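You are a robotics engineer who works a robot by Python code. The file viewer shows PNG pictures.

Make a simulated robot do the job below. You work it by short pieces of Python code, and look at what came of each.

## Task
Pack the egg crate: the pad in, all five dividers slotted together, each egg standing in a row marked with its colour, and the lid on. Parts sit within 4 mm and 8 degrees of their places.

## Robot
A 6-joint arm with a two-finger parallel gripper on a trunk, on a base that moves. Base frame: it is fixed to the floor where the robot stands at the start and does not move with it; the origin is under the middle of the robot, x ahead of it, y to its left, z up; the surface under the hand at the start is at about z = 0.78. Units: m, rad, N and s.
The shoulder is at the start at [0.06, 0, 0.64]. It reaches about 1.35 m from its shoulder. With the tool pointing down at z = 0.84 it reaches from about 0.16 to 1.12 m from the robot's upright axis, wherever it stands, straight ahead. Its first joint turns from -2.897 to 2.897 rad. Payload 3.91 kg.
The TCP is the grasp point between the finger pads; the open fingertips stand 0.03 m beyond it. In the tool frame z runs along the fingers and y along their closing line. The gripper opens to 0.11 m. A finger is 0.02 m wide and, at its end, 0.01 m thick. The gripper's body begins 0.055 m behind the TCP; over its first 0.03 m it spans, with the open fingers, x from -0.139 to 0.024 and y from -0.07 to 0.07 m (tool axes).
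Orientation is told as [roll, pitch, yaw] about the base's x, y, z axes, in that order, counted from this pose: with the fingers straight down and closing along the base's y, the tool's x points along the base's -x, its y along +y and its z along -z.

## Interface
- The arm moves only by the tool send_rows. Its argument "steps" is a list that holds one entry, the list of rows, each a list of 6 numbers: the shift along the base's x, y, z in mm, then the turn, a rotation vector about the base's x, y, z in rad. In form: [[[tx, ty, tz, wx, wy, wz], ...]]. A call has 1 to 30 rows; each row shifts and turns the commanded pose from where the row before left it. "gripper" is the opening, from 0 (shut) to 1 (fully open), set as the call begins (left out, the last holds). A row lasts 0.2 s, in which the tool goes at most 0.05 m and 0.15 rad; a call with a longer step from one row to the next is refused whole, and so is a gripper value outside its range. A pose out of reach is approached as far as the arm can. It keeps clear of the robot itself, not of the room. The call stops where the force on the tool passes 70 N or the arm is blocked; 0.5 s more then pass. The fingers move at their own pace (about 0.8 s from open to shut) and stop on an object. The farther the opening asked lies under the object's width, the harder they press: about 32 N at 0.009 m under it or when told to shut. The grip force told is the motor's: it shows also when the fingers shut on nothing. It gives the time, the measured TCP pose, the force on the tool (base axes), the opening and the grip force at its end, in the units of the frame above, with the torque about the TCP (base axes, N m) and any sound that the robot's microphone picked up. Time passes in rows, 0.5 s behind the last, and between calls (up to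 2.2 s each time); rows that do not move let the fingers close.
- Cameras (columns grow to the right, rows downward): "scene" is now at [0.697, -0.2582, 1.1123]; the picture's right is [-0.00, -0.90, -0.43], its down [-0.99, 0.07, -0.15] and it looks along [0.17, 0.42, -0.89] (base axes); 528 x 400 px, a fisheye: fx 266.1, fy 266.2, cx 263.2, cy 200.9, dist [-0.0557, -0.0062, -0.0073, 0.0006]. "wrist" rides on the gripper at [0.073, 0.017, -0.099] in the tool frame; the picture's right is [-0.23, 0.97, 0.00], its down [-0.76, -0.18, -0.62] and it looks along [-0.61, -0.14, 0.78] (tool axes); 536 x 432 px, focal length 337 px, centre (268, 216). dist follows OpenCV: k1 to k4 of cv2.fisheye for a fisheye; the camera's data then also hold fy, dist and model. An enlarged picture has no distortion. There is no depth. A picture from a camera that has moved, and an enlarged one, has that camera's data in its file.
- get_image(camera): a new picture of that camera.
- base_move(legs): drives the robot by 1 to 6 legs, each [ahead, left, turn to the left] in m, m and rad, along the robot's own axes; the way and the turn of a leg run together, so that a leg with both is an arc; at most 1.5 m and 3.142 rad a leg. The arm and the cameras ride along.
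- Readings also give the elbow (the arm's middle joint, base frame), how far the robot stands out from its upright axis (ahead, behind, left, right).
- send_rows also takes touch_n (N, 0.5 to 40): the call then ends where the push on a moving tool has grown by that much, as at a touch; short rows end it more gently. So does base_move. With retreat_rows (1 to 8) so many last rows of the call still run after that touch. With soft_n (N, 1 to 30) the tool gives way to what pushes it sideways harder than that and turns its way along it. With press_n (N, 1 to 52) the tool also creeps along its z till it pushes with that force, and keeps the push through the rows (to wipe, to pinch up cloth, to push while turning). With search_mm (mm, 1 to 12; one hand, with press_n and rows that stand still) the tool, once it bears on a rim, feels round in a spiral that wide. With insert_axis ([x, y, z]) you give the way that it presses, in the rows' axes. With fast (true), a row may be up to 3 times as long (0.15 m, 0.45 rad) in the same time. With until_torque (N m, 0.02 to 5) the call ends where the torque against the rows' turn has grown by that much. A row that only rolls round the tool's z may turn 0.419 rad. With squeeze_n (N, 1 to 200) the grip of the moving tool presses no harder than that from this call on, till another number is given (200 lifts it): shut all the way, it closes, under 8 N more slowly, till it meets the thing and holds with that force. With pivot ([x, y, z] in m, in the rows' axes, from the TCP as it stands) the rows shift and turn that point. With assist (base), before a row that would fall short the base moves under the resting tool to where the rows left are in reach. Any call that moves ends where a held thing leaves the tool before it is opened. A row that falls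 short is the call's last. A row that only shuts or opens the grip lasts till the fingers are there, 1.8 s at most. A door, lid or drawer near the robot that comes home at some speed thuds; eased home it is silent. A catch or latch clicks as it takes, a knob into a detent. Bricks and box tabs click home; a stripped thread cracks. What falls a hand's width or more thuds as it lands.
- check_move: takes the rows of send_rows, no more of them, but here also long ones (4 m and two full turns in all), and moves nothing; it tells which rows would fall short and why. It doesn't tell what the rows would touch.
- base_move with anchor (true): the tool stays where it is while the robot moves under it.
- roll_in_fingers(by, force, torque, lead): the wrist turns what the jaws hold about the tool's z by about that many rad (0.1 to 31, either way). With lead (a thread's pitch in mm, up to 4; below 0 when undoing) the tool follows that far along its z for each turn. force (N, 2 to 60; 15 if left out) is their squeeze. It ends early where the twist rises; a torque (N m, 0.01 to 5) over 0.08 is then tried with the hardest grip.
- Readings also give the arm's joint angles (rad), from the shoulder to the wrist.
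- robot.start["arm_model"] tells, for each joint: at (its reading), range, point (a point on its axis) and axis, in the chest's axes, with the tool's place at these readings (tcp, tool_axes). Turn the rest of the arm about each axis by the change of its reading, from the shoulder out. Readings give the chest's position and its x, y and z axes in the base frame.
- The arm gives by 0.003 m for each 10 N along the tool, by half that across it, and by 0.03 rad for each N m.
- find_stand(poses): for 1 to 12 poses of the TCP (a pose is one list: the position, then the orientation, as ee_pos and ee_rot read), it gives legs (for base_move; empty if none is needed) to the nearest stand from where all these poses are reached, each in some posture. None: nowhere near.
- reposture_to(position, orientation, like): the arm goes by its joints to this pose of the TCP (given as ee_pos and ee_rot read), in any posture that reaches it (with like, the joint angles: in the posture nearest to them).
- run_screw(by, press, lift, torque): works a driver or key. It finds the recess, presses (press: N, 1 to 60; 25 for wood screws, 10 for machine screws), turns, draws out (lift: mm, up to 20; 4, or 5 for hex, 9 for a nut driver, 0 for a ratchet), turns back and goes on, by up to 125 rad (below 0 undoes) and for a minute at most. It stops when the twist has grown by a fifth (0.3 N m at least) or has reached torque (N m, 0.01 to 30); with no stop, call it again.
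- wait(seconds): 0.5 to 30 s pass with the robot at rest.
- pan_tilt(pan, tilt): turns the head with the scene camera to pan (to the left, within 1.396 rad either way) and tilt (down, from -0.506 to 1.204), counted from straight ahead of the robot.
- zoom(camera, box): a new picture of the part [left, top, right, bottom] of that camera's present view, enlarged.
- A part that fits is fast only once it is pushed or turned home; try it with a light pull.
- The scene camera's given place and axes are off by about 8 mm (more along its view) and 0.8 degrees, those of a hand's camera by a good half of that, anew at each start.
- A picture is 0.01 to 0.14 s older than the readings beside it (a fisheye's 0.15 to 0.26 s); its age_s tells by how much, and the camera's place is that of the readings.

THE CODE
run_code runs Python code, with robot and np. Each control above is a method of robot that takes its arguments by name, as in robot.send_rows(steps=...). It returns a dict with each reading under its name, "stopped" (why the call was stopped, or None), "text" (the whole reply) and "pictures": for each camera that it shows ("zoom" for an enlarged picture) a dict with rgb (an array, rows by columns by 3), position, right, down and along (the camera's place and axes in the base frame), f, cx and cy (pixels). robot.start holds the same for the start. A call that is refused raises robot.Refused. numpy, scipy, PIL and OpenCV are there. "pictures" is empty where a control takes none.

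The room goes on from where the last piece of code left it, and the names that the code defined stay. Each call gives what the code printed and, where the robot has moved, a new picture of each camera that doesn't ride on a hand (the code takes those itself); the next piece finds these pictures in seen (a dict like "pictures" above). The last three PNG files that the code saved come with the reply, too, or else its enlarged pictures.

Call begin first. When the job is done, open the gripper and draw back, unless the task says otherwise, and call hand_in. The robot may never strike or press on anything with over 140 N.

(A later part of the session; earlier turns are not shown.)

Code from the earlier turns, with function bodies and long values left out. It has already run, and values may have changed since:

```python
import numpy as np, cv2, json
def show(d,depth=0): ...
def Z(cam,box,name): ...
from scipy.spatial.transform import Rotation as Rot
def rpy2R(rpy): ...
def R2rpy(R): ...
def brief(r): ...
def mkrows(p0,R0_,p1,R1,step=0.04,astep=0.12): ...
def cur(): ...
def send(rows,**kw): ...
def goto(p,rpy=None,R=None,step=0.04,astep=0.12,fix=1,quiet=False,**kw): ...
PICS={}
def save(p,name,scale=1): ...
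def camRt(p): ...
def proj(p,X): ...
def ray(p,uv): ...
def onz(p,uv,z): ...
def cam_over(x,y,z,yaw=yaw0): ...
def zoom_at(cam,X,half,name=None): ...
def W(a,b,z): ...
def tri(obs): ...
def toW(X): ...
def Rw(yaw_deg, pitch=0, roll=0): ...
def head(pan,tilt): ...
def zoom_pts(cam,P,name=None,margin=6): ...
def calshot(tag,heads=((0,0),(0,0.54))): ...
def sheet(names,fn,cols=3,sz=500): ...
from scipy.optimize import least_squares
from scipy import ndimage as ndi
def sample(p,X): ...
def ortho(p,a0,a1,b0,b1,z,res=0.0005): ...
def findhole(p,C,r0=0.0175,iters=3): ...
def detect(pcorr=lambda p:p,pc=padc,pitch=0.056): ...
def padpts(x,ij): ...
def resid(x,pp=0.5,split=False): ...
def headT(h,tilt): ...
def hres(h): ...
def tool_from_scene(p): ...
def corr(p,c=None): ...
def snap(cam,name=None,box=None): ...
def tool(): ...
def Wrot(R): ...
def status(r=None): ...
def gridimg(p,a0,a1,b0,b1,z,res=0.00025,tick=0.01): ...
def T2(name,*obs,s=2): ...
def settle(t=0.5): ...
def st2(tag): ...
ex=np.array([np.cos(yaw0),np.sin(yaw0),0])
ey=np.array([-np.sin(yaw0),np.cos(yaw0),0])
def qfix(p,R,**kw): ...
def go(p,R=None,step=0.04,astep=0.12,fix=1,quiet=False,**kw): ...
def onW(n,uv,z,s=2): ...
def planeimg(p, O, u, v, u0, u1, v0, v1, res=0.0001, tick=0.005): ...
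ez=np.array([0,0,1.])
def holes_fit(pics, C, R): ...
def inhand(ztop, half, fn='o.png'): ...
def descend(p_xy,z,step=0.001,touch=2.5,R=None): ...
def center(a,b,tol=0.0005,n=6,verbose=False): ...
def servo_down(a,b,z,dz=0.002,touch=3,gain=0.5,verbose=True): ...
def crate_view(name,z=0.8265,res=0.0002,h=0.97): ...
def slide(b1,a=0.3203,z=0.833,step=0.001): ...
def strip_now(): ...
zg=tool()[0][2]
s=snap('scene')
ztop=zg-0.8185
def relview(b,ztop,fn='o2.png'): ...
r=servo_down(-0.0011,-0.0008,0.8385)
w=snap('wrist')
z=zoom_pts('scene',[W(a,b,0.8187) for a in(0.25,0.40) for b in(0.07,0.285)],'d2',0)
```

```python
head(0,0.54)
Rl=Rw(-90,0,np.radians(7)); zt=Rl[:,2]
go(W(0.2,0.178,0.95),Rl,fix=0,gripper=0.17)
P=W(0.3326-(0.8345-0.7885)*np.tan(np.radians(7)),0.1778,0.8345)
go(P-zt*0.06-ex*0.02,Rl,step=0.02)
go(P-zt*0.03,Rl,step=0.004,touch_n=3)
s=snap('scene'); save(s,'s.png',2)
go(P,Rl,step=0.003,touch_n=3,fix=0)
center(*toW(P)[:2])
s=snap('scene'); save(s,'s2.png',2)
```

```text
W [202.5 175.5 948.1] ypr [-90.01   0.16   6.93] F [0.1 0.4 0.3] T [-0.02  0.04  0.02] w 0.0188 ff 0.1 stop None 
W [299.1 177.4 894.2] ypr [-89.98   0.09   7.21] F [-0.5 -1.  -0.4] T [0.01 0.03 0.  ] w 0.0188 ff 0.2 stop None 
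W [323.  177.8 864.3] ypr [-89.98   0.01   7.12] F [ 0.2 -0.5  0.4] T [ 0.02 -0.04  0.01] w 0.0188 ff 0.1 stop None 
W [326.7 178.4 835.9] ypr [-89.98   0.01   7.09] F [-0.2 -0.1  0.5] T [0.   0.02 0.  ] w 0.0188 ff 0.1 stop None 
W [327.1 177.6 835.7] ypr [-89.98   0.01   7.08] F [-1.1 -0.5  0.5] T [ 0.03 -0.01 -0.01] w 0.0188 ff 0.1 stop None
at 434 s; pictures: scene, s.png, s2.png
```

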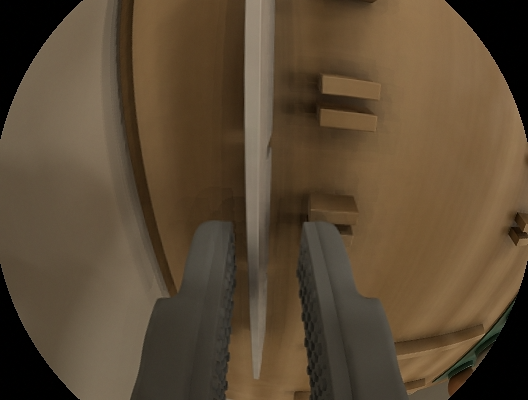

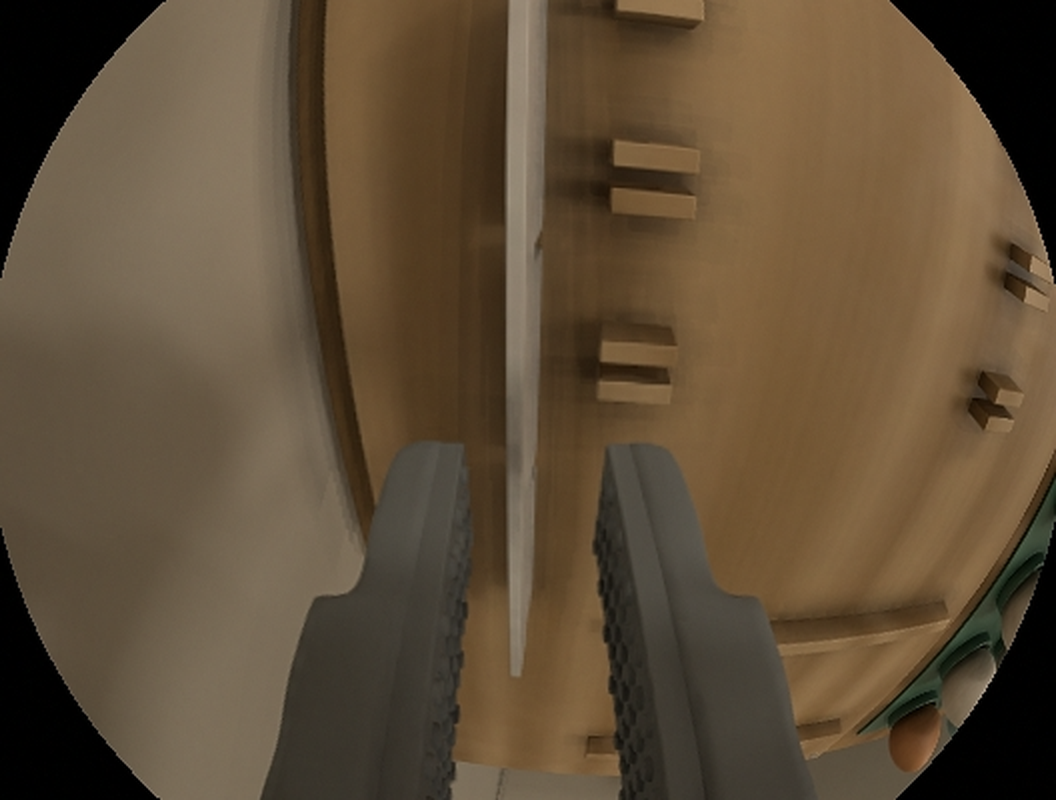

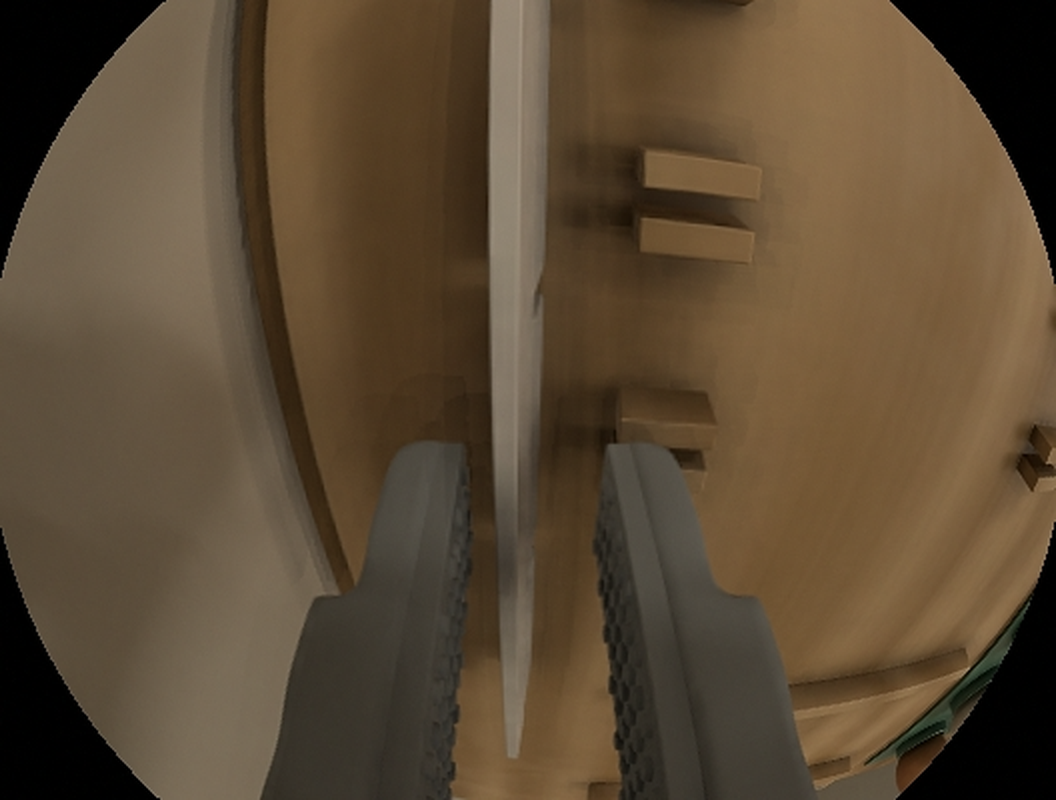

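```python
send([list(zt*1.5)+[0,0,0]],touch_n=3); status()
send([[0]*6]*4,gripper=0.1); status()
r=send([[0]*6]*8,gripper=0); status()
zg=tool()[0][2]
r=send([list(-zt*2)+[0,0,0]]*15,touch_n=5); status()
assert not r['stopped']
s=snap('scene'); save(s,'s.png',2)
go(W(0.28,0.178,0.93),Rl,fix=0,quiet=True,step=0.015)
go(W(0.10,0.10,0.93),Rw(-90),fix=0,quiet=True)
go(W(0.0,0.056,0.93),Rw(0),fix=0,quiet=True)
go(W(0.0,0.056,0.880),Rw(0),step=0.015)
ztop=(zg-0.7887)/np.cos(np.radians(7))-0.030; print(ztop)
inhand(ztop,0.092)
relview(0.056,ztop)
```

```text
W [328.4 177.7 833.3] ypr [-89.98  -0.     7.06] F [-0.4  0.5  0.2] T [0.   0.   0.01] w 0.0188 ff 0.0 stop None 
W [327.7 177.3 834. ] ypr [-89.99  -0.04   7.03] F [-0.4  0.1  0.1] T [-0.03 -0.01 -0.01] w 0.0108 ff 0.1 stop None 
W [327.6 178.  833.4] ypr [-89.99  -0.08   6.98] F [ 0.3  0.3 -0.4] T [-0.01  0.01 -0.02] w 0.0021 ff 25.1 stop None 
W [324.8 177.1 863.9] ypr [-89.99  -0.09   6.96] F [0.1 0.  0.3] T [ 0.02 -0.01 -0.01] w 0.0021 ff 24.7 stop None 
W [  0.1  56.2 879.6] ypr [-0.09  0.07 -0.14] F [-0.1  0.4 -0.2] T [ 0.04 -0.02 -0.01] w 0.0021 ff 24.9 stop None 
0.015072725518051062
W [  0.2  56.1 879.8] ypr [-0.1   0.05 -0.14] F [ 0.9 -0.3  0.2] T [-0.03  0.01  0.01] w 0.0021 ff 24.3 stop None
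at 453 s; pictures: scene, s.png, o.png, o2.png
```

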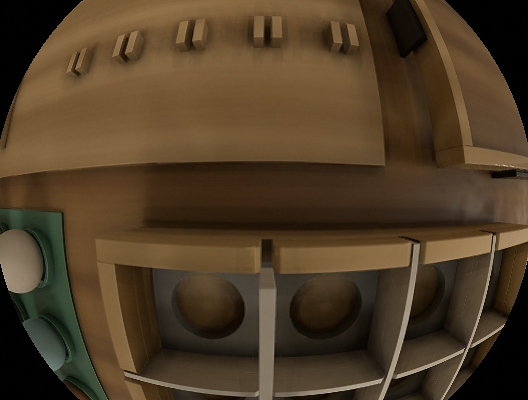

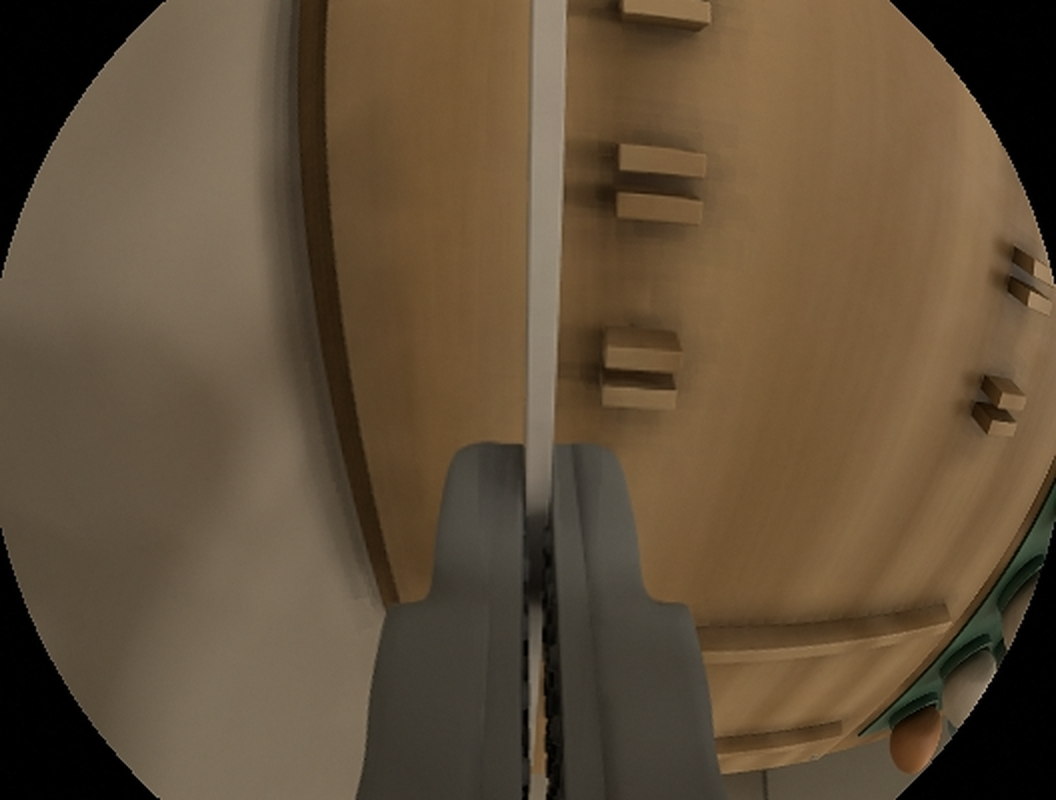

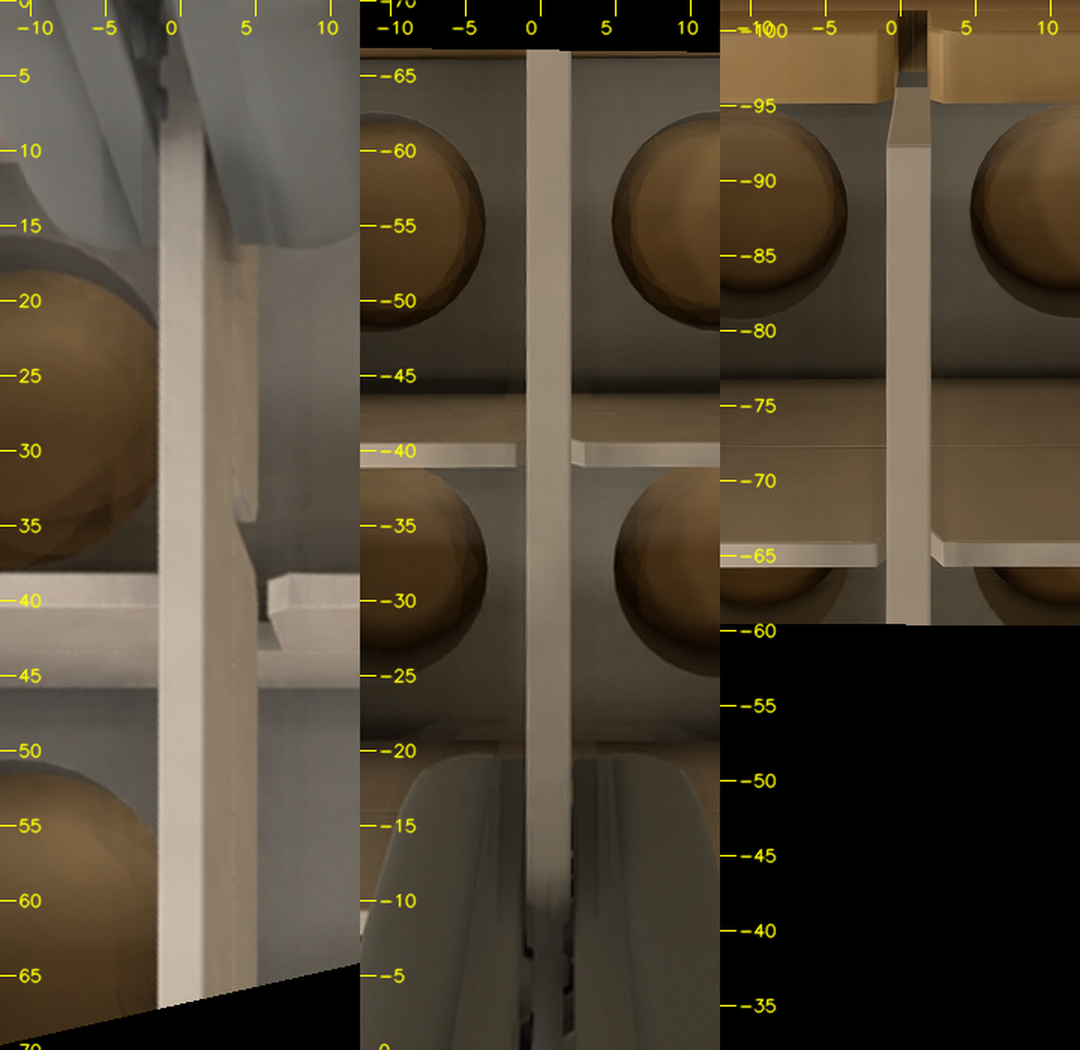

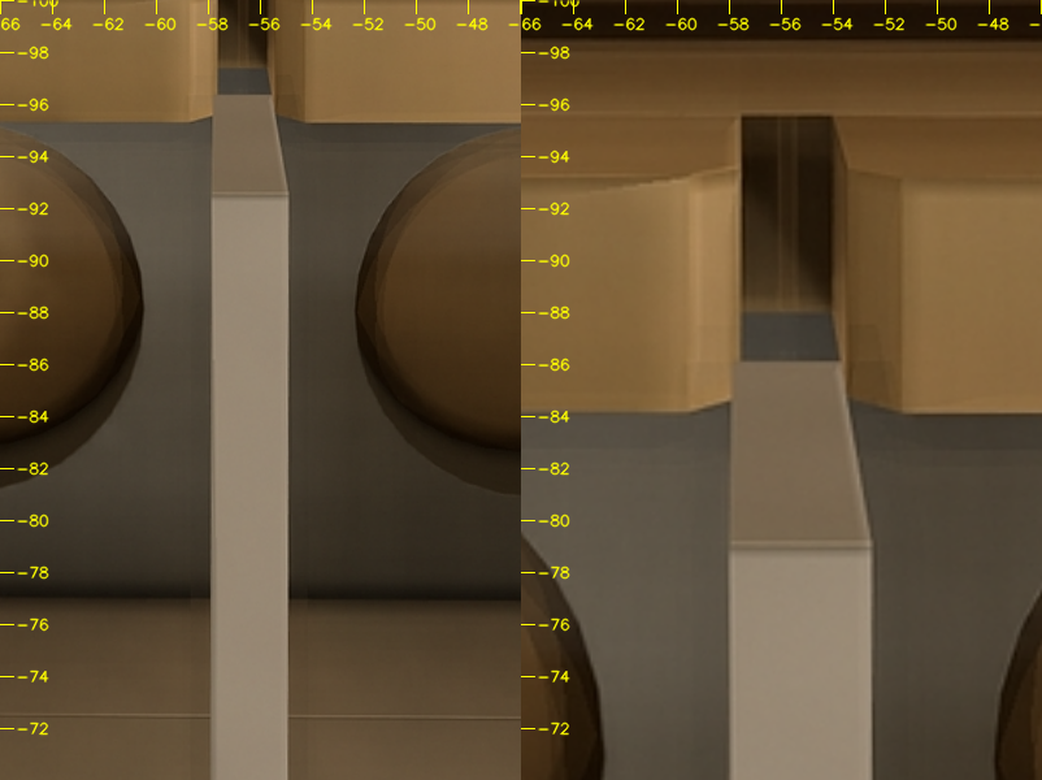

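```python
center(-0.0002,0.0553,tol=0.0004)
r=servo_down(-0.0002,0.0553,0.839)
w=snap('wrist'); save(w,'w.png',2)
```

```text
W [ -0.4  55.2 880.4] ypr [-0.09  0.03 -0.14] F [ 0.3 -0.2 -0.9] T [ 0.02 -0.01 -0.04] w 0.0021 ff 23.9 stop None 
W [  0.1  55.1 878.2] ypr [-0.09  0.06 -0.15] F [-0.9 -0.8 -0.7] T [-0.03  0.02 -0.02] w 0.0021 ff 24.1 stop None 
W [ -0.2  55.4 876.7] ypr [-0.1   0.05 -0.16] F [ 1.2 -0.3  0. ] T [ 0.   -0.01 -0.02] w 0.0021 ff 24.4 stop None 
W [  0.2  55.6 874.4] ypr [-0.1   0.06 -0.16] F [-0.5  1.1 -0.2] T [-0.03  0.04  0.01] w 0.0021 ff 25.0 stop None 
W [ -0.1  56.  872.3] ypr [-0.1   0.05 -0.16] F [ 0.1 -0.1  1. ] T [-0.02  0.    0.01] w 0.0021 ff 24.4 stop None 
W [ -0.6  55.1 870.6] ypr [-0.09  0.05 -0.15] F [ 0.5 -0.9  0. ] T [ 0.01  0.01 -0.02] w 0.0021 ff 24.7 stop None 
W [ -0.3  55.  868.4] ypr [-0.09  0.03 -0.14] F [ 0.4 -0.1 -1.2] T [-0.03  0.01 -0.04] w 0.0021 ff 24.5 stop None 
W [ -0.5  55.4 867.3] ypr [-0.1   0.04 -0.15] F [1.1 0.5 0.1] T [-0.   -0.02 -0.01] w 0.0021 ff 24.8 stop None 
W [ -0.1  55.3 864. ] ypr [-0.09  0.04 -0.14] F [0.1 0.3 0.3] T [-0.    0.01  0.  ] w 0.0021 ff 24.4 stop None 
W [ -0.2  55.7 861.9] ypr [-0.1   0.05 -0.16] F [ 0.2  0.1 -0.3] T [-0.01  0.01 -0.01] w 0.0021 ff 24.0 stop None 
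W [  0.   54.8 859.7] ypr [-0.09  0.05 -0.15] F [ 0.2 -0.1 -0.4] T [ 0.06  0.01 -0.01] w 0.0021 ff 24.6 stop None 
W [ -0.3  55.2 858.5] ypr [-0.1   0.05 -0.16] F [ 0.7 -0.3  0. ] T [ 0.04  0.04 -0.01] w 0.0021 ff 24.5 stop None 
W [  0.1  55.1 856.3] ypr [-0.1   0.05 -0.14] F [0.2 0.8 0. ] T [ 0.   -0.01 -0.01] w 0.0021 ff 24.2 stop None 
W [ -0.2  55.6 853.9] ypr [-0.1   0.04 -0.15] F [-0.2 -0.1  0.1] T [0.01 0.01 0.  ] w 0.0021 ff 24.2 stop None 
W [ -0.6  55.1 852.6] ypr [-0.1   0.04 -0.14] F [-0.1  0.1  0.2] T [-0.01  0.02 -0.04] w 0.0021 ff 24.5 stop None 
W [  0.   55.4 851.2] ypr [-0.1   0.04 -0.15] F [-0.8 -0.7 -0.4] T [-0.04  0.01 -0.01] w 0.0021 ff 24.6 stop None 
W [ -0.5  54.7 848.6] ypr [-0.11  0.06 -0.13] F [-0.3  0.1  0.2] T [-0.01 -0.03 -0.03] w 0.0021 ff 24.2 stop None 
W [  0.4  55.2 846.1] ypr [-0.1   0.06 -0.16] F [0.2 0.2 0.7] T [0.01 0.01 0.02] w 0.0021 ff 24.1 stop None 
W [  0.1  55.7 844.8] ypr [-0.1   0.05 -0.16] F [0.3 0.3 0.4] T [ 0.   -0.01 -0.02] w 0.0021 ff 24.7 stop None 
W [ -0.5  55.5 841.8] ypr [-0.1   0.01 -0.15] F [ 1.   1.4 -0.6] T [ 0.01  0.02 -0.02] w 0.0021 ff 24.4 stop None 
W [ -0.3  55.2 841.7] ypr [-0.05 -0.07 -0.11] F [ 0.7 -0.3 -0.1] T [ 0.02 -0.05  0.04] w 0.0021 ff 24.3 stop stopped in row 2: the force on the tool changed by as much as was asked; the commanded pose now lies on the row's line, as far along as the tool got
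at 470 s; pictures: scene, w.png
```

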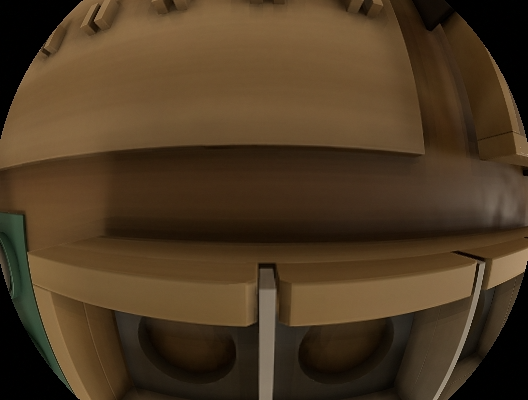

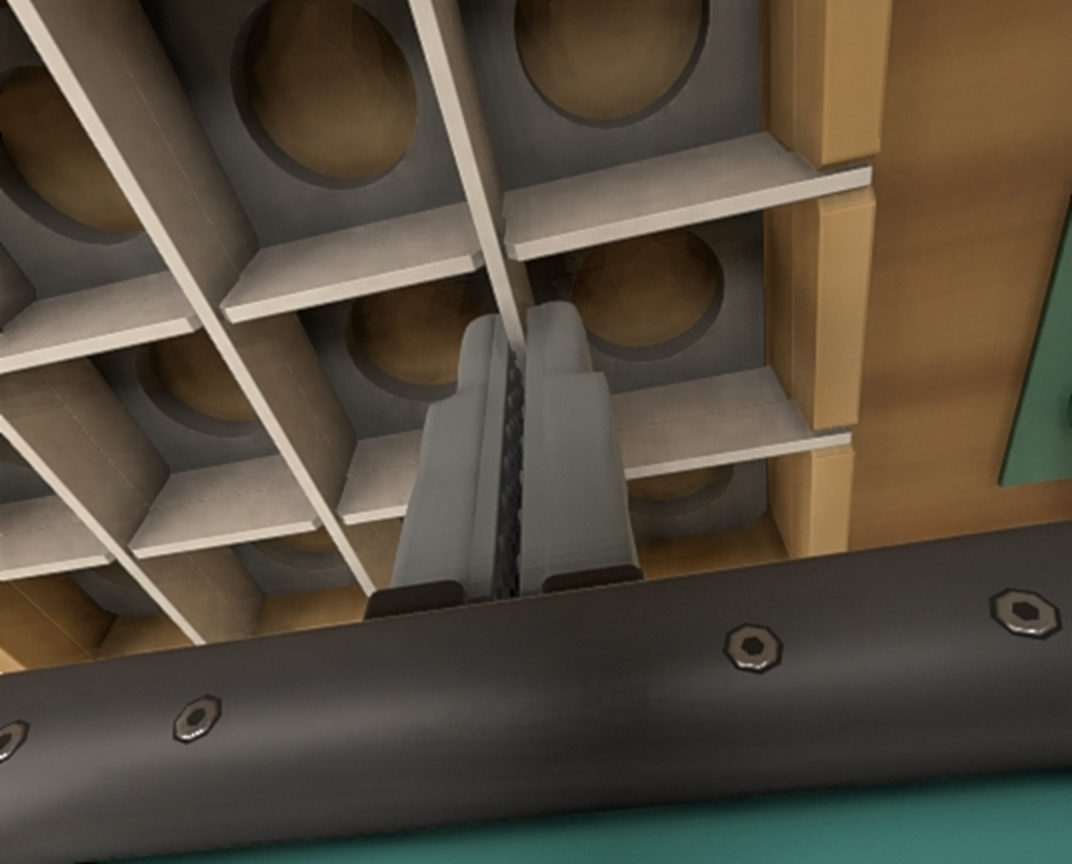

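```python
send([[0]*6]*5,gripper=0.14); status()
go(W(0,0.0553,0.93),Rw(0),step=0.01,fix=0,quiet=True)
crate_view('k5')
go(W(-0.11,0.31,1.02),Rw(0),fix=0); settle()
z=zoom_pts('scene',[W(a,b,0.83) for a in(-0.1,0.11) for b in(0.17,0.46)],'e0',0)
save(gridimg(z,-0.11,0.12,0.17,0.47,0.81,0.00025),'o2.png')
go(W(-0.36,0.31,0.90),Rw(0,np.radians(-30),0),fix=0); head(0,-0.5)
z=zoom_pts('scene',[W(a,b,zz) for a in(-0.09,0.1) for b in(0.18,0.45) for zz in (0.78,0.85)],'e1',0); save(z,'z1.png',2)
```

```text
W [  0.3  55.6 841.5] ypr [-0.05 -0.02 -0.15] F [0.5 0.9 0.7] T [ 0.   -0.03  0.01] w 0.016 ff 0.1 stop None 
W [-110.1  312.1 1021. ] ypr [-0.04 -0.25 -0.06] F [0.1 0.6 0.7] T [ 0.01 -0.01 -0.02] w 0.016 ff 0.0 stop None 
W [-358.3  309.2  899.3] ypr [  0.21 -30.09   0.03] F [-0.4 -0.8  0.7] T [-0.03 -0.   -0.02] w 0.016 ff 0.1 stop None
at 481 s; pictures: scene, o.png, o2.png, z1.png
```

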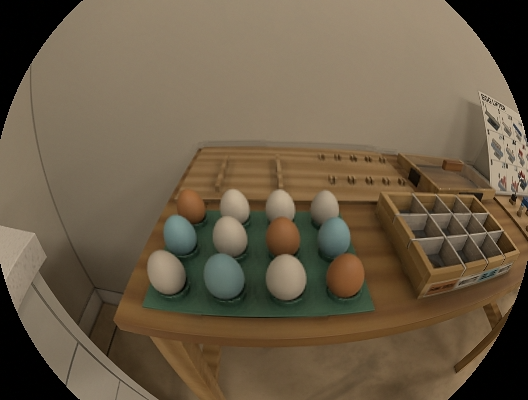

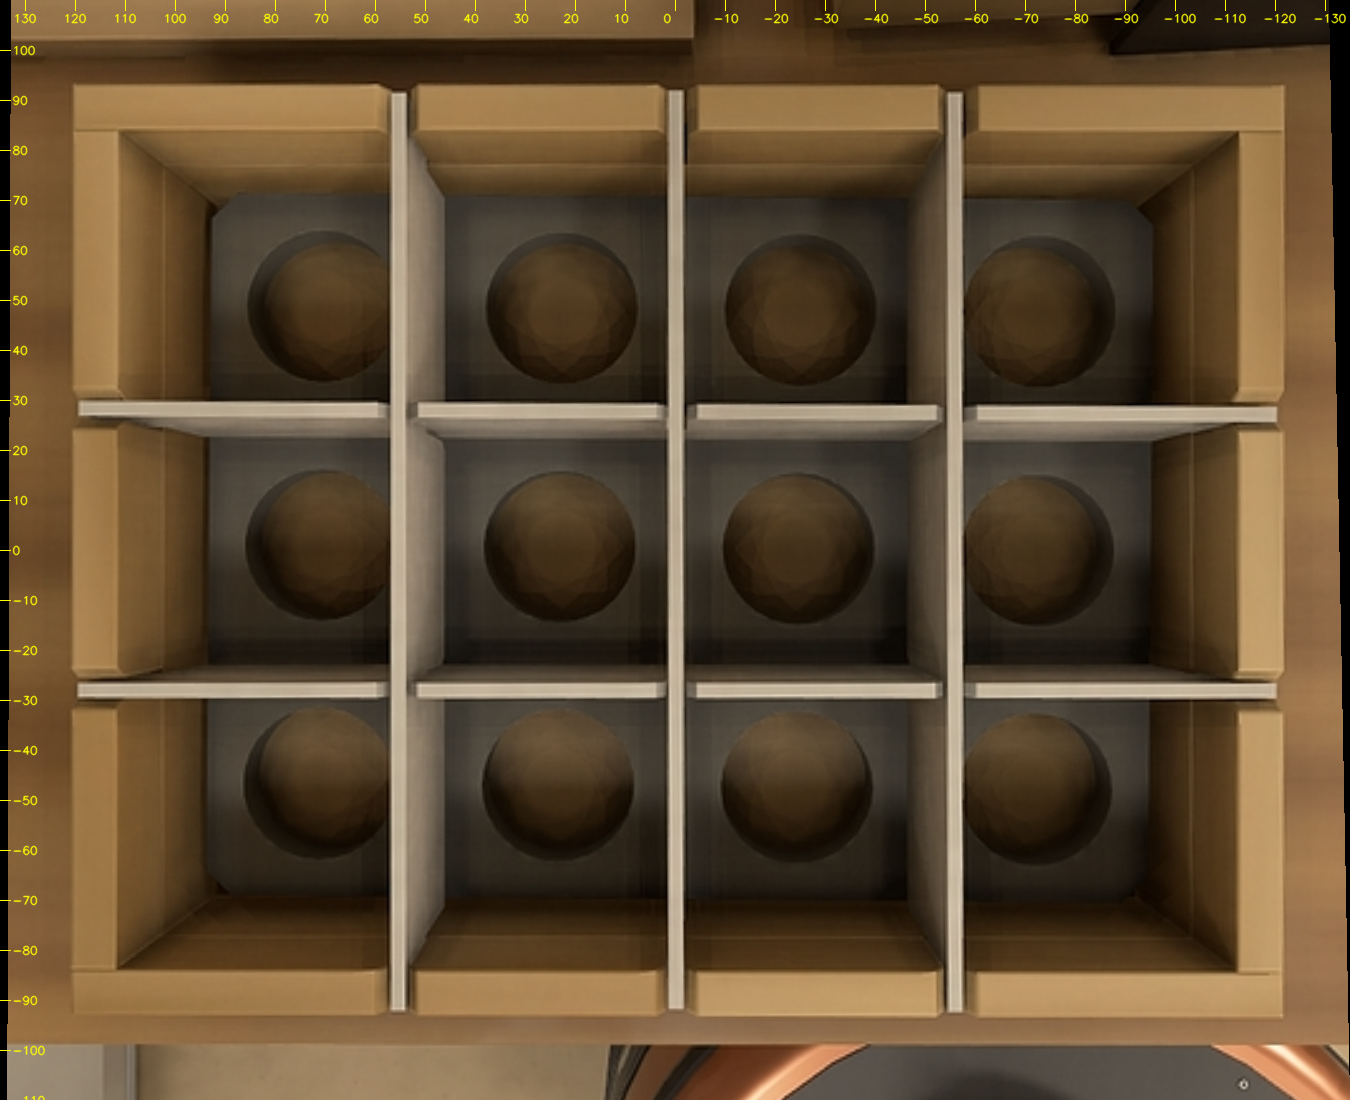

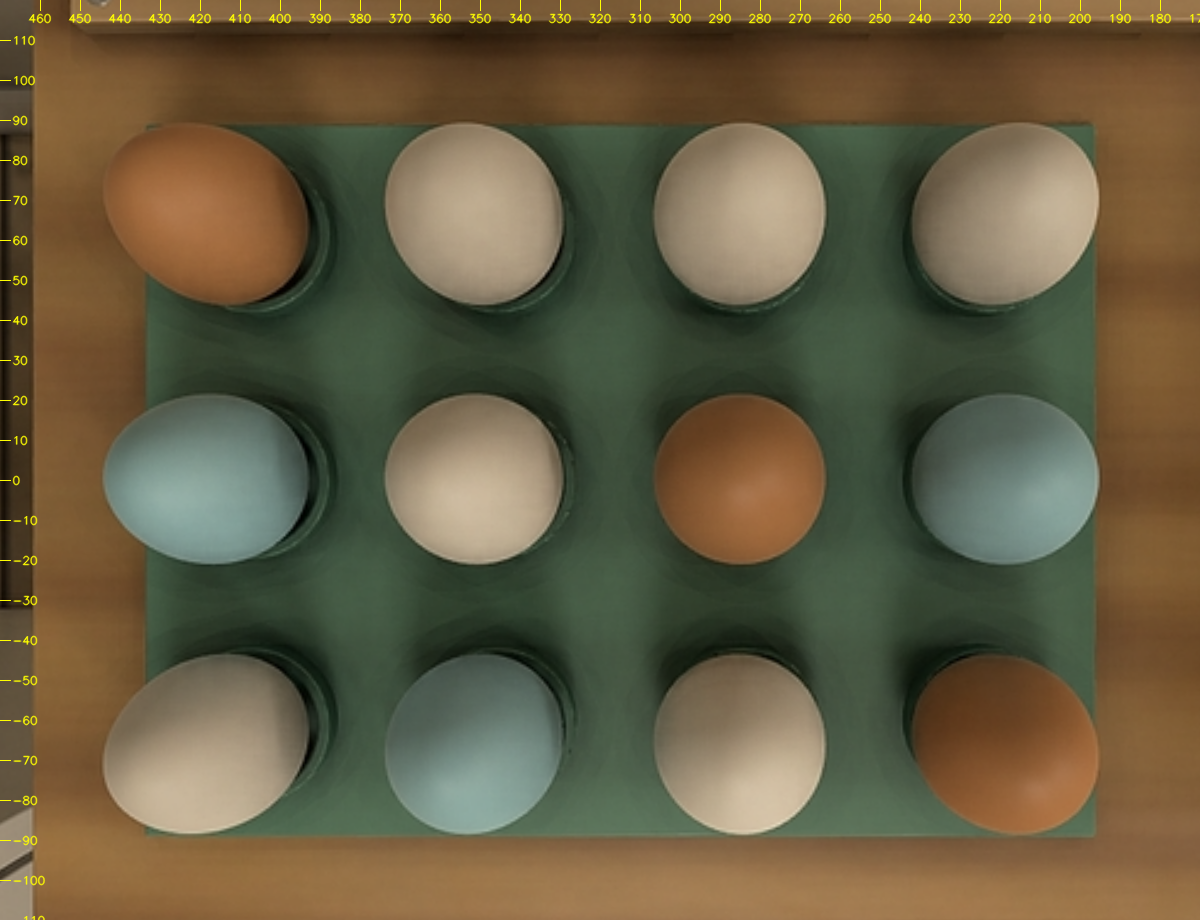

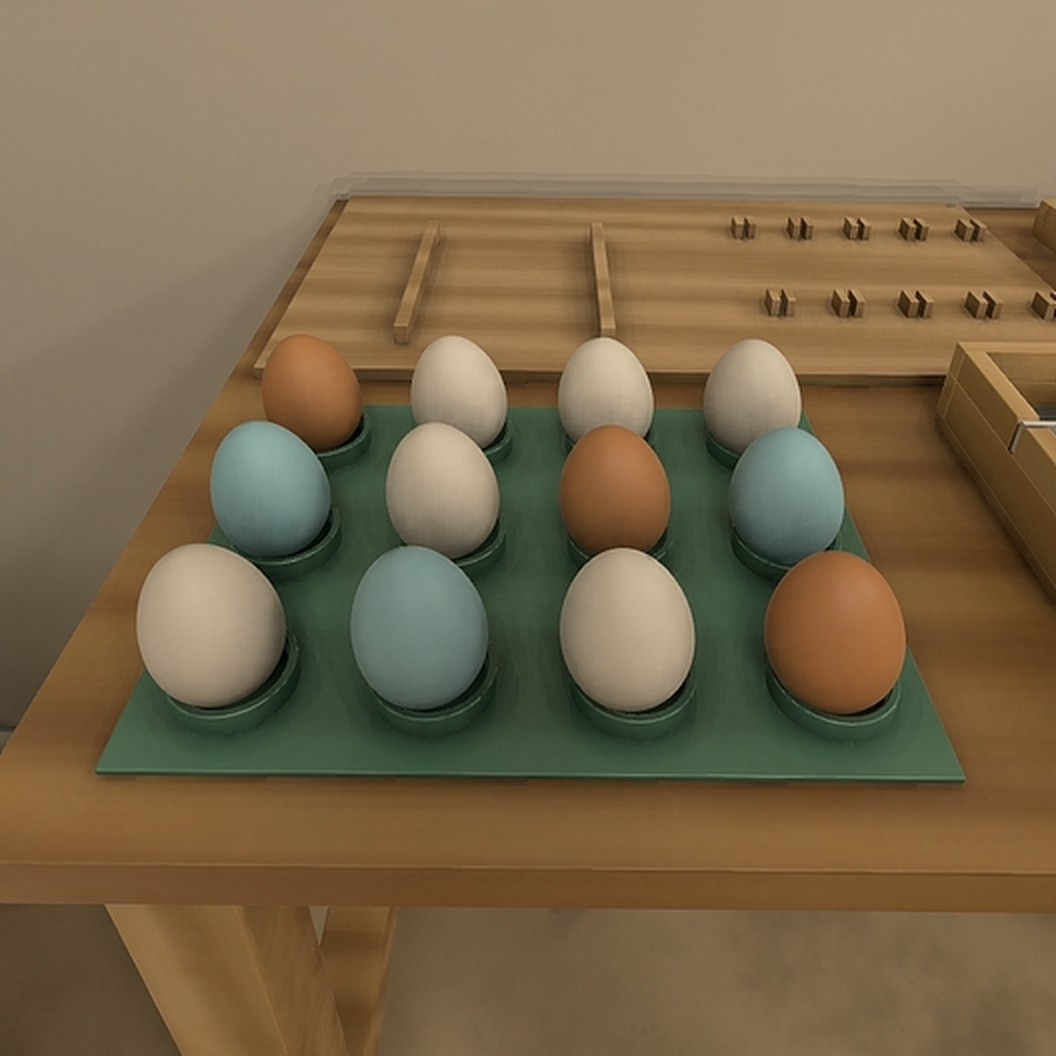

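```python
def egg_profile(sh,n=60):
    R,h1,h2=sh; t=np.linspace(-np.pi/2,np.pi/2,n)
    return R*np.cos(t), np.where(t<0,h1,h2)*np.sin(t)
def egg_pts(C,sh,tilt=(0,0),n=40,m=60):
    r,zz=egg_profile(sh,n); ph=np.linspace(0,2*np.pi,m,endpoint=False)
    P=np.stack([r[:,None]*np.cos(ph),r[:,None]*np.sin(ph),zz[:,None]+0*ph],-1).reshape(-1,3)
    Rt=Rot.from_rotvec(ex*tilt[0]+ey*tilt[1]).as_matrix()
    return C+P@Rt.T
def egg_outline(p,C,sh,tilt=(0,0)):
    uv=proj(p,egg_pts(C,sh,tilt,80,120)).astype(np.float32); return cv2.convexHull(uv)[:,0,:]
def egg_sd(p,uv,C,sh,tilt=(0,0)):
    # signed miss distance (m) of the rays through uv from the egg
    t,d=ray(p,uv); Rt=Rot.from_rotvec(ex*tilt[0]+ey*tilt[1]).as_matrix()
    o=(t-C)@Rt; dd=d@Rt; s0=-(dd@o); ss=s0[:,None]+np.linspace(-0.03,0.03,121)
    Q=o+dd[:,None,:]*ss[...,None]; R,h1,h2=sh; hz=np.where(Q[...,2]<0,h1,h2)
    k0=np.sqrt((Q[...,0]**2+Q[...,1]**2)/R**2+(Q[...,2]/hz)**2); k1=np.sqrt((Q[...,0]**2+Q[...,1]**2)/R**4+(Q[...,2]/hz**2)**2)
    return (k0*(k0-1)/np.maximum(k1,1e-9)).min(1)
def egg_edges(p,C,sh,tilt=(0,0),win=0.0025,n=72,minc=12):
    H=egg_outline(p,C,sh,tilt); c=H.mean(0); im=p['rgb'].astype(np.float32)
    dist=np.linalg.norm(C-p['position']); wpx=max(3,win/dist*p['f'])
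    L=np.r_[0,np.cumsum(np.linalg.norm(np.diff(np.vstack([H,H[:1]]),axis=0),axis=1))]; HH=np.vstack([H,H[:1]])
    s=np.linspace(0,L[-1],n,endpoint=False); q=np.stack([np.interp(s,L,HH[:,0]),np.interp(s,L,HH[:,1])],-1)
    tg=np.roll(q,-1,0)-np.roll(q,1,0); nr=np.stack([tg[:,1],-tg[:,0]],-1); nr/=np.linalg.norm(nr,axis=1,keepdims=True)
    k=np.arange(-wpx,wpx+0.01,0.25); U=q[:,None,:]+nr[:,None,:]*k[None,:,None]
    I=np.stack([ndi.map_coordinates(im[...,ch],[U[...,1],U[...,0]],order=1,cval=np.nan) for ch in range(3)],-1)
    g=np.linalg.norm(ndi.gaussian_filter1d(I,2.5,axis=1,order=1),axis=-1)*4
    ok=~np.isnan(g).any(1); g=np.nan_to_num(g); j=g.argmax(1); ok&=(g.max(1)>minc*0.5)&(j>0)&(j<len(k)-1)
    return U[np.arange(n),j][ok]
def draw_eggs(p,eggs,sh,scale=2):
    im=cv2.resize(p['rgb'],None,fx=scale,fy=scale,interpolation=cv2.INTER_CUBIC)
    for e in eggs:
        C,tl=(e,(0,0)) if isinstance(e,np.ndarray) else e
        H=(egg_outline(p,C,sh,tl)+0.5)*scale-0.5; cv2.polylines(im,[np.round(H*16).astype(np.int32)],True,(255,0,0),1,cv2.LINE_AA,4)
    return im
sh=np.array([0.0211,0.024,0.032]); EG={(i,j):W(0.0003+0.065*i,0.2203+0.065*j,0.807) for i in(-1,0,1) for j in range(4)}
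views=[PICS['e0'],PICS['e1']]
keys=list(EG)
for it in range(3):
    E={(k,v):egg_edges(views[v],EG[k],sh,win=0.003 if it==0 else 0.0012) for k in keys for v in range(2)}
    def res(x):
        return np.concatenate([egg_sd(views[v],E[k,v],W(x[4]+0.0+x[6]*k[0],x[5]+x[6]*k[1],x[3]),x[:3])*1000 for k in keys for v in range(2)])
    f=least_squares(res,np.r_[sh,EG[0,0][2],toW(EG[0,0])[:2],0.065],x_scale=0.001,loss='cauchy',f_scale=0.3); x=f.x
    sh=x[:3]; EG={k:W(x[4]+x[6]*k[0],x[5]+x[6]*k[1],x[3]) for k in keys}; print(x*1000,np.median(np.abs(f.fun)))
save(draw_eggs(PICS['e1'],list(EG.values()),sh),'z1.png'); save(draw_eggs(PICS['e0'],list(EG.values()),sh),'z2.png')
```

```text
[ 21.361   24.7696  31.914  807.0749   0.3644 219.5309  65.8   ] 0.28785465379108305
[ 21.3953  24.4248  32.3752 806.817    0.3843 219.4504  65.8694] 0.31859060589835453
[ 21.3975  24.2999  32.4699 806.7562   0.3855 219.4561  65.8711] 0.308092527097895
at 481 s; pictures: z1.png, z2.png
```

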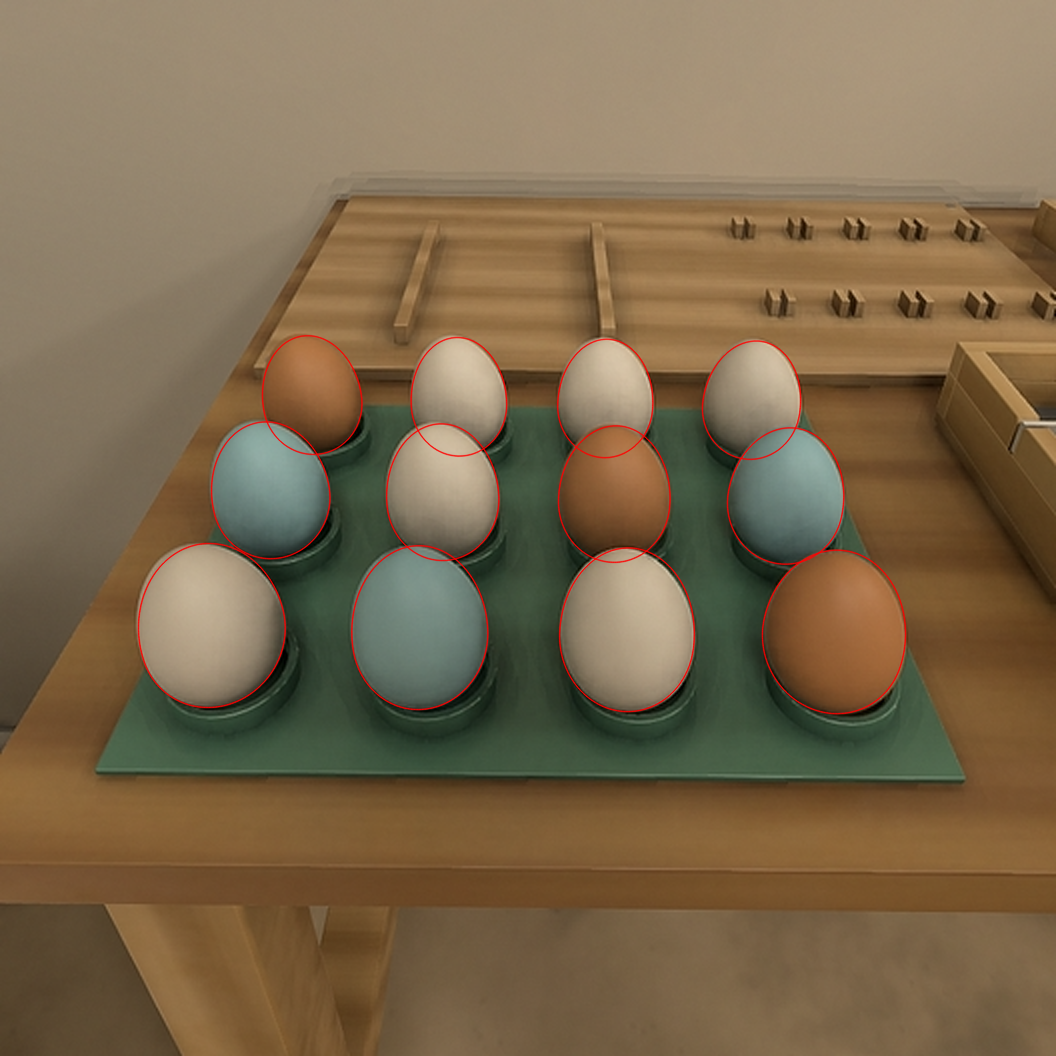

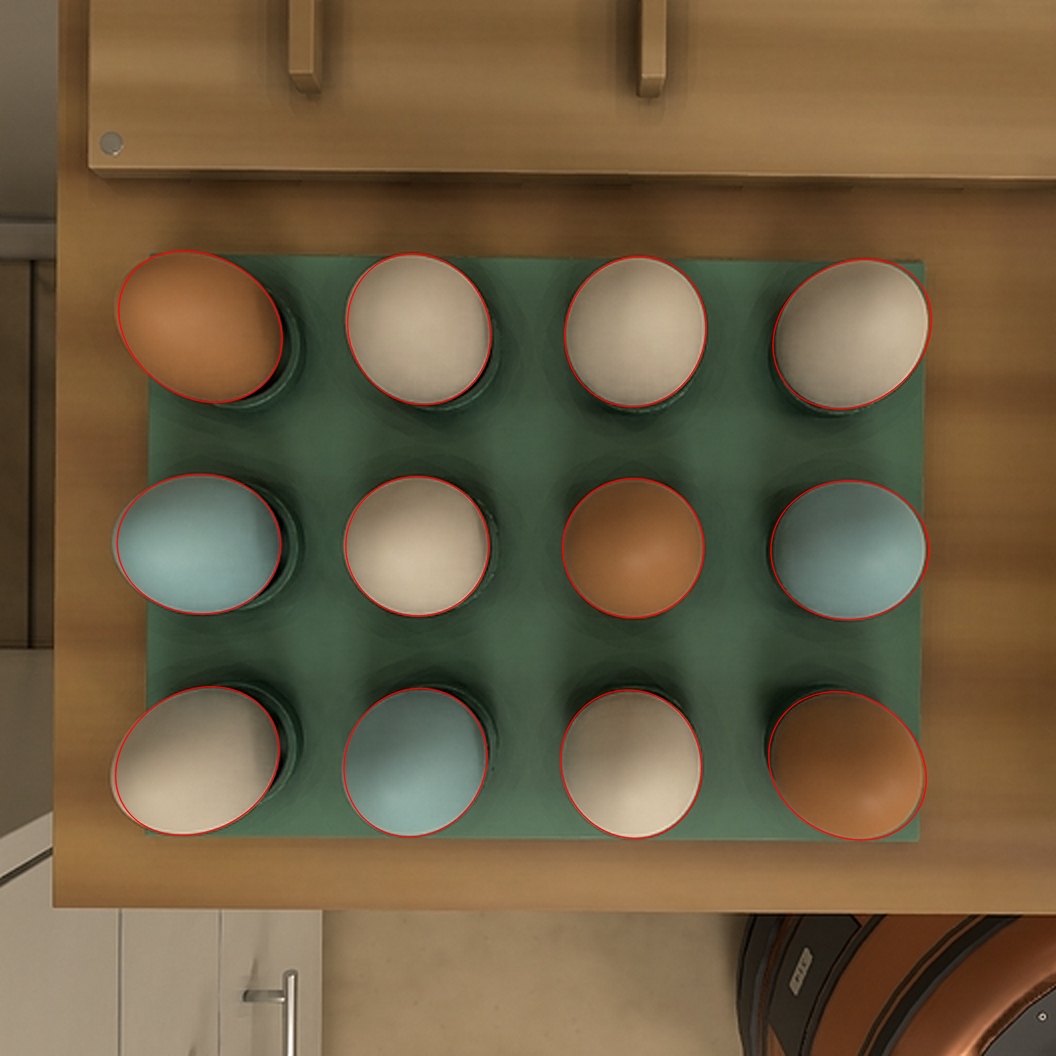

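```python
ET={k:np.array([-0.04,0]) for k in keys}
def fit_egg(views,C,tl,sh,fixz=False,iters=3,win0=0.003,verbose=False):
    for it in range(iters):
        E=[egg_edges(v,C,sh,tl,win=win0 if it==0 else 0.0012) for v in views]
        def res(x):
            return np.concatenate([egg_sd(v,e,C+x[:3],sh,x[3:5]*30)*1000 for v,e in zip(views,E) if len(e)]+[[x[2]*(1e5 if fixz else 100)]])
        f=least_squares(res,np.r_[0,0,0,np.array(tl)/30],x_scale=0.001,loss='cauchy',f_scale=0.2,diff_step=None)
        C=C+f.x[:3]; tl=f.x[3:5]*30
    return C,tl,np.median(np.abs(f.fun)),E
for rnd in range(2):
    EE={}
    for k in keys:
        EG[k],ET[k],e,EE[k]=fit_egg(views,EG[k],ET[k],sh,iters=2,win0=0.002)
        if rnd: print(k,np.round(toW(EG[k])*1000,1),np.round(np.degrees(ET[k]),1),round(e,2))
    def res(x): return np.concatenate([egg_sd(views[v],EE[k][v],EG[k]+ez*x[3],x[:3],ET[k])*1000 for k in keys for v in range(2)])
    f=least_squares(res,np.r_[sh,0],x_scale=0.001,loss='cauchy',f_scale=0.2); sh=f.x[:3]; print(f.x*1000)
    for k in keys: EG[k]=EG[k]+ez*f.x[3]
save(draw_eggs(PICS['e1'],[(EG[k],ET[k]) for k in keys],sh),'z1.png')
```

```text
[21.3517 23.9497 32.7647 -0.1423]
(-1, 0) [-65.7 218.9 806.4] [-7.9  0.9] 0.13
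(-1, 1) [-65.5 285.  806.5] [-7.4  0.2] 0.12
(-1, 2) [-65.5 351.  806.5] [-6.9  0.5] 0.03
(-1, 3) [-65.5 416.9 806.8] [-6.3  0.7] 0.13
(0, 0) [  0.3 218.9 806.6] [-7.3  0.7] 0.13
(0, 1) [  0.4 284.9 806.9] [-7.8  0. ] 0.13
(0, 2) [  0.4 351.  806.9] [-6.4 -0. ] 0.12
(0, 3) [  0.4 416.9 806.6] [-6.7  0.6] 0.16
(1, 0) [ 66.3 219.  807. ] [-8.4 -1.7] 0.15
(1, 1) [ 66.2 285.  807.3] [-7.9 -2.7] 0.03
(1, 2) [ 66.3 350.9 807.2] [-6.4 -2.3] 0.1
(1, 3) [ 66.3 416.9 806.8] [-6.6  1.4] 0.15
[21.3338 23.6322 32.9381 -0.1155]
at 481 s; pictures: z1.png
```

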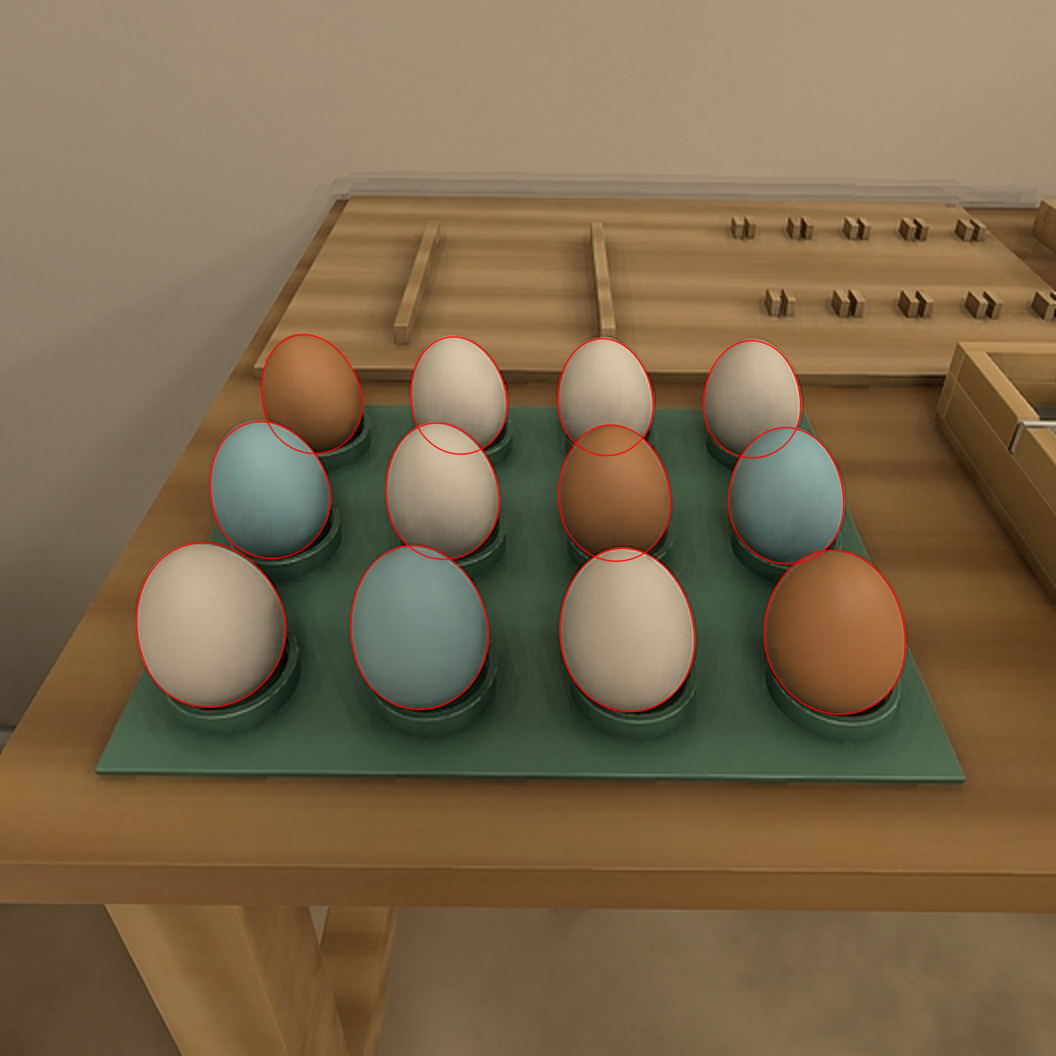

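```python
sh=np.array([0.02133,0.0237,0.0329])
EGG={(i,j):W(0.0004+0.0659*i,0.2189+0.066*j,0.8067) for i in(-1,0,1) for j in range(4)}
lean=np.radians(7.0); Rlean=Rot.from_rotvec(-ex*lean).as_matrix(); ax=Rlean@ez
HG=0.0155
def center3(P,tol=0.0005,n=6):
    for i in range(n):
        p0,Rc=tool(); d=P-p0
        if np.abs(toW(P)-toW(p0)).max()<tol: break
        send([list(d*1000*0.7)+[0,0,0],[0]*6])
def approach_egg(k):
    Rg=Rlean@Rw(45); P=EGG[k]+ax*(HG+0.030)
    go(P+ax*0.075,Rg,fix=0,quiet=True,gripper=0.47)
    go(P+ax*0.025,Rg,step=0.02,quiet=True)
    r=go(P,Rg,step=0.004,touch_n=3,fix=0,quiet=True)
    assert not r['stopped']
    center3(P); status(); print('aim',np.round(toW(P)*1000,1))
go(W(-0.25,0.28,0.96),Rw(0),fix=0,quiet=True); head(0,0.54)
approach_egg((-1,0))
s=snap('scene'); w=snap('wrist')
save(draw_eggs(s,[(EGG[-1,0],(-lean,0))],sh),'s.png'); save(draw_eggs(w,[(EGG[-1,0],(-lean,0))],sh),'w.png')
```

```text
W [-65.5 224.9 852.1] ypr [45.05  5.09 -5.44] F [-0.3  0.5  0.3] T [-0.02 -0.01  0.01] w 0.0519 ff 0.1 stop None 
aim [-65.5 224.4 851.9]
at 491 s; pictures: scene, s.png, w.png
```

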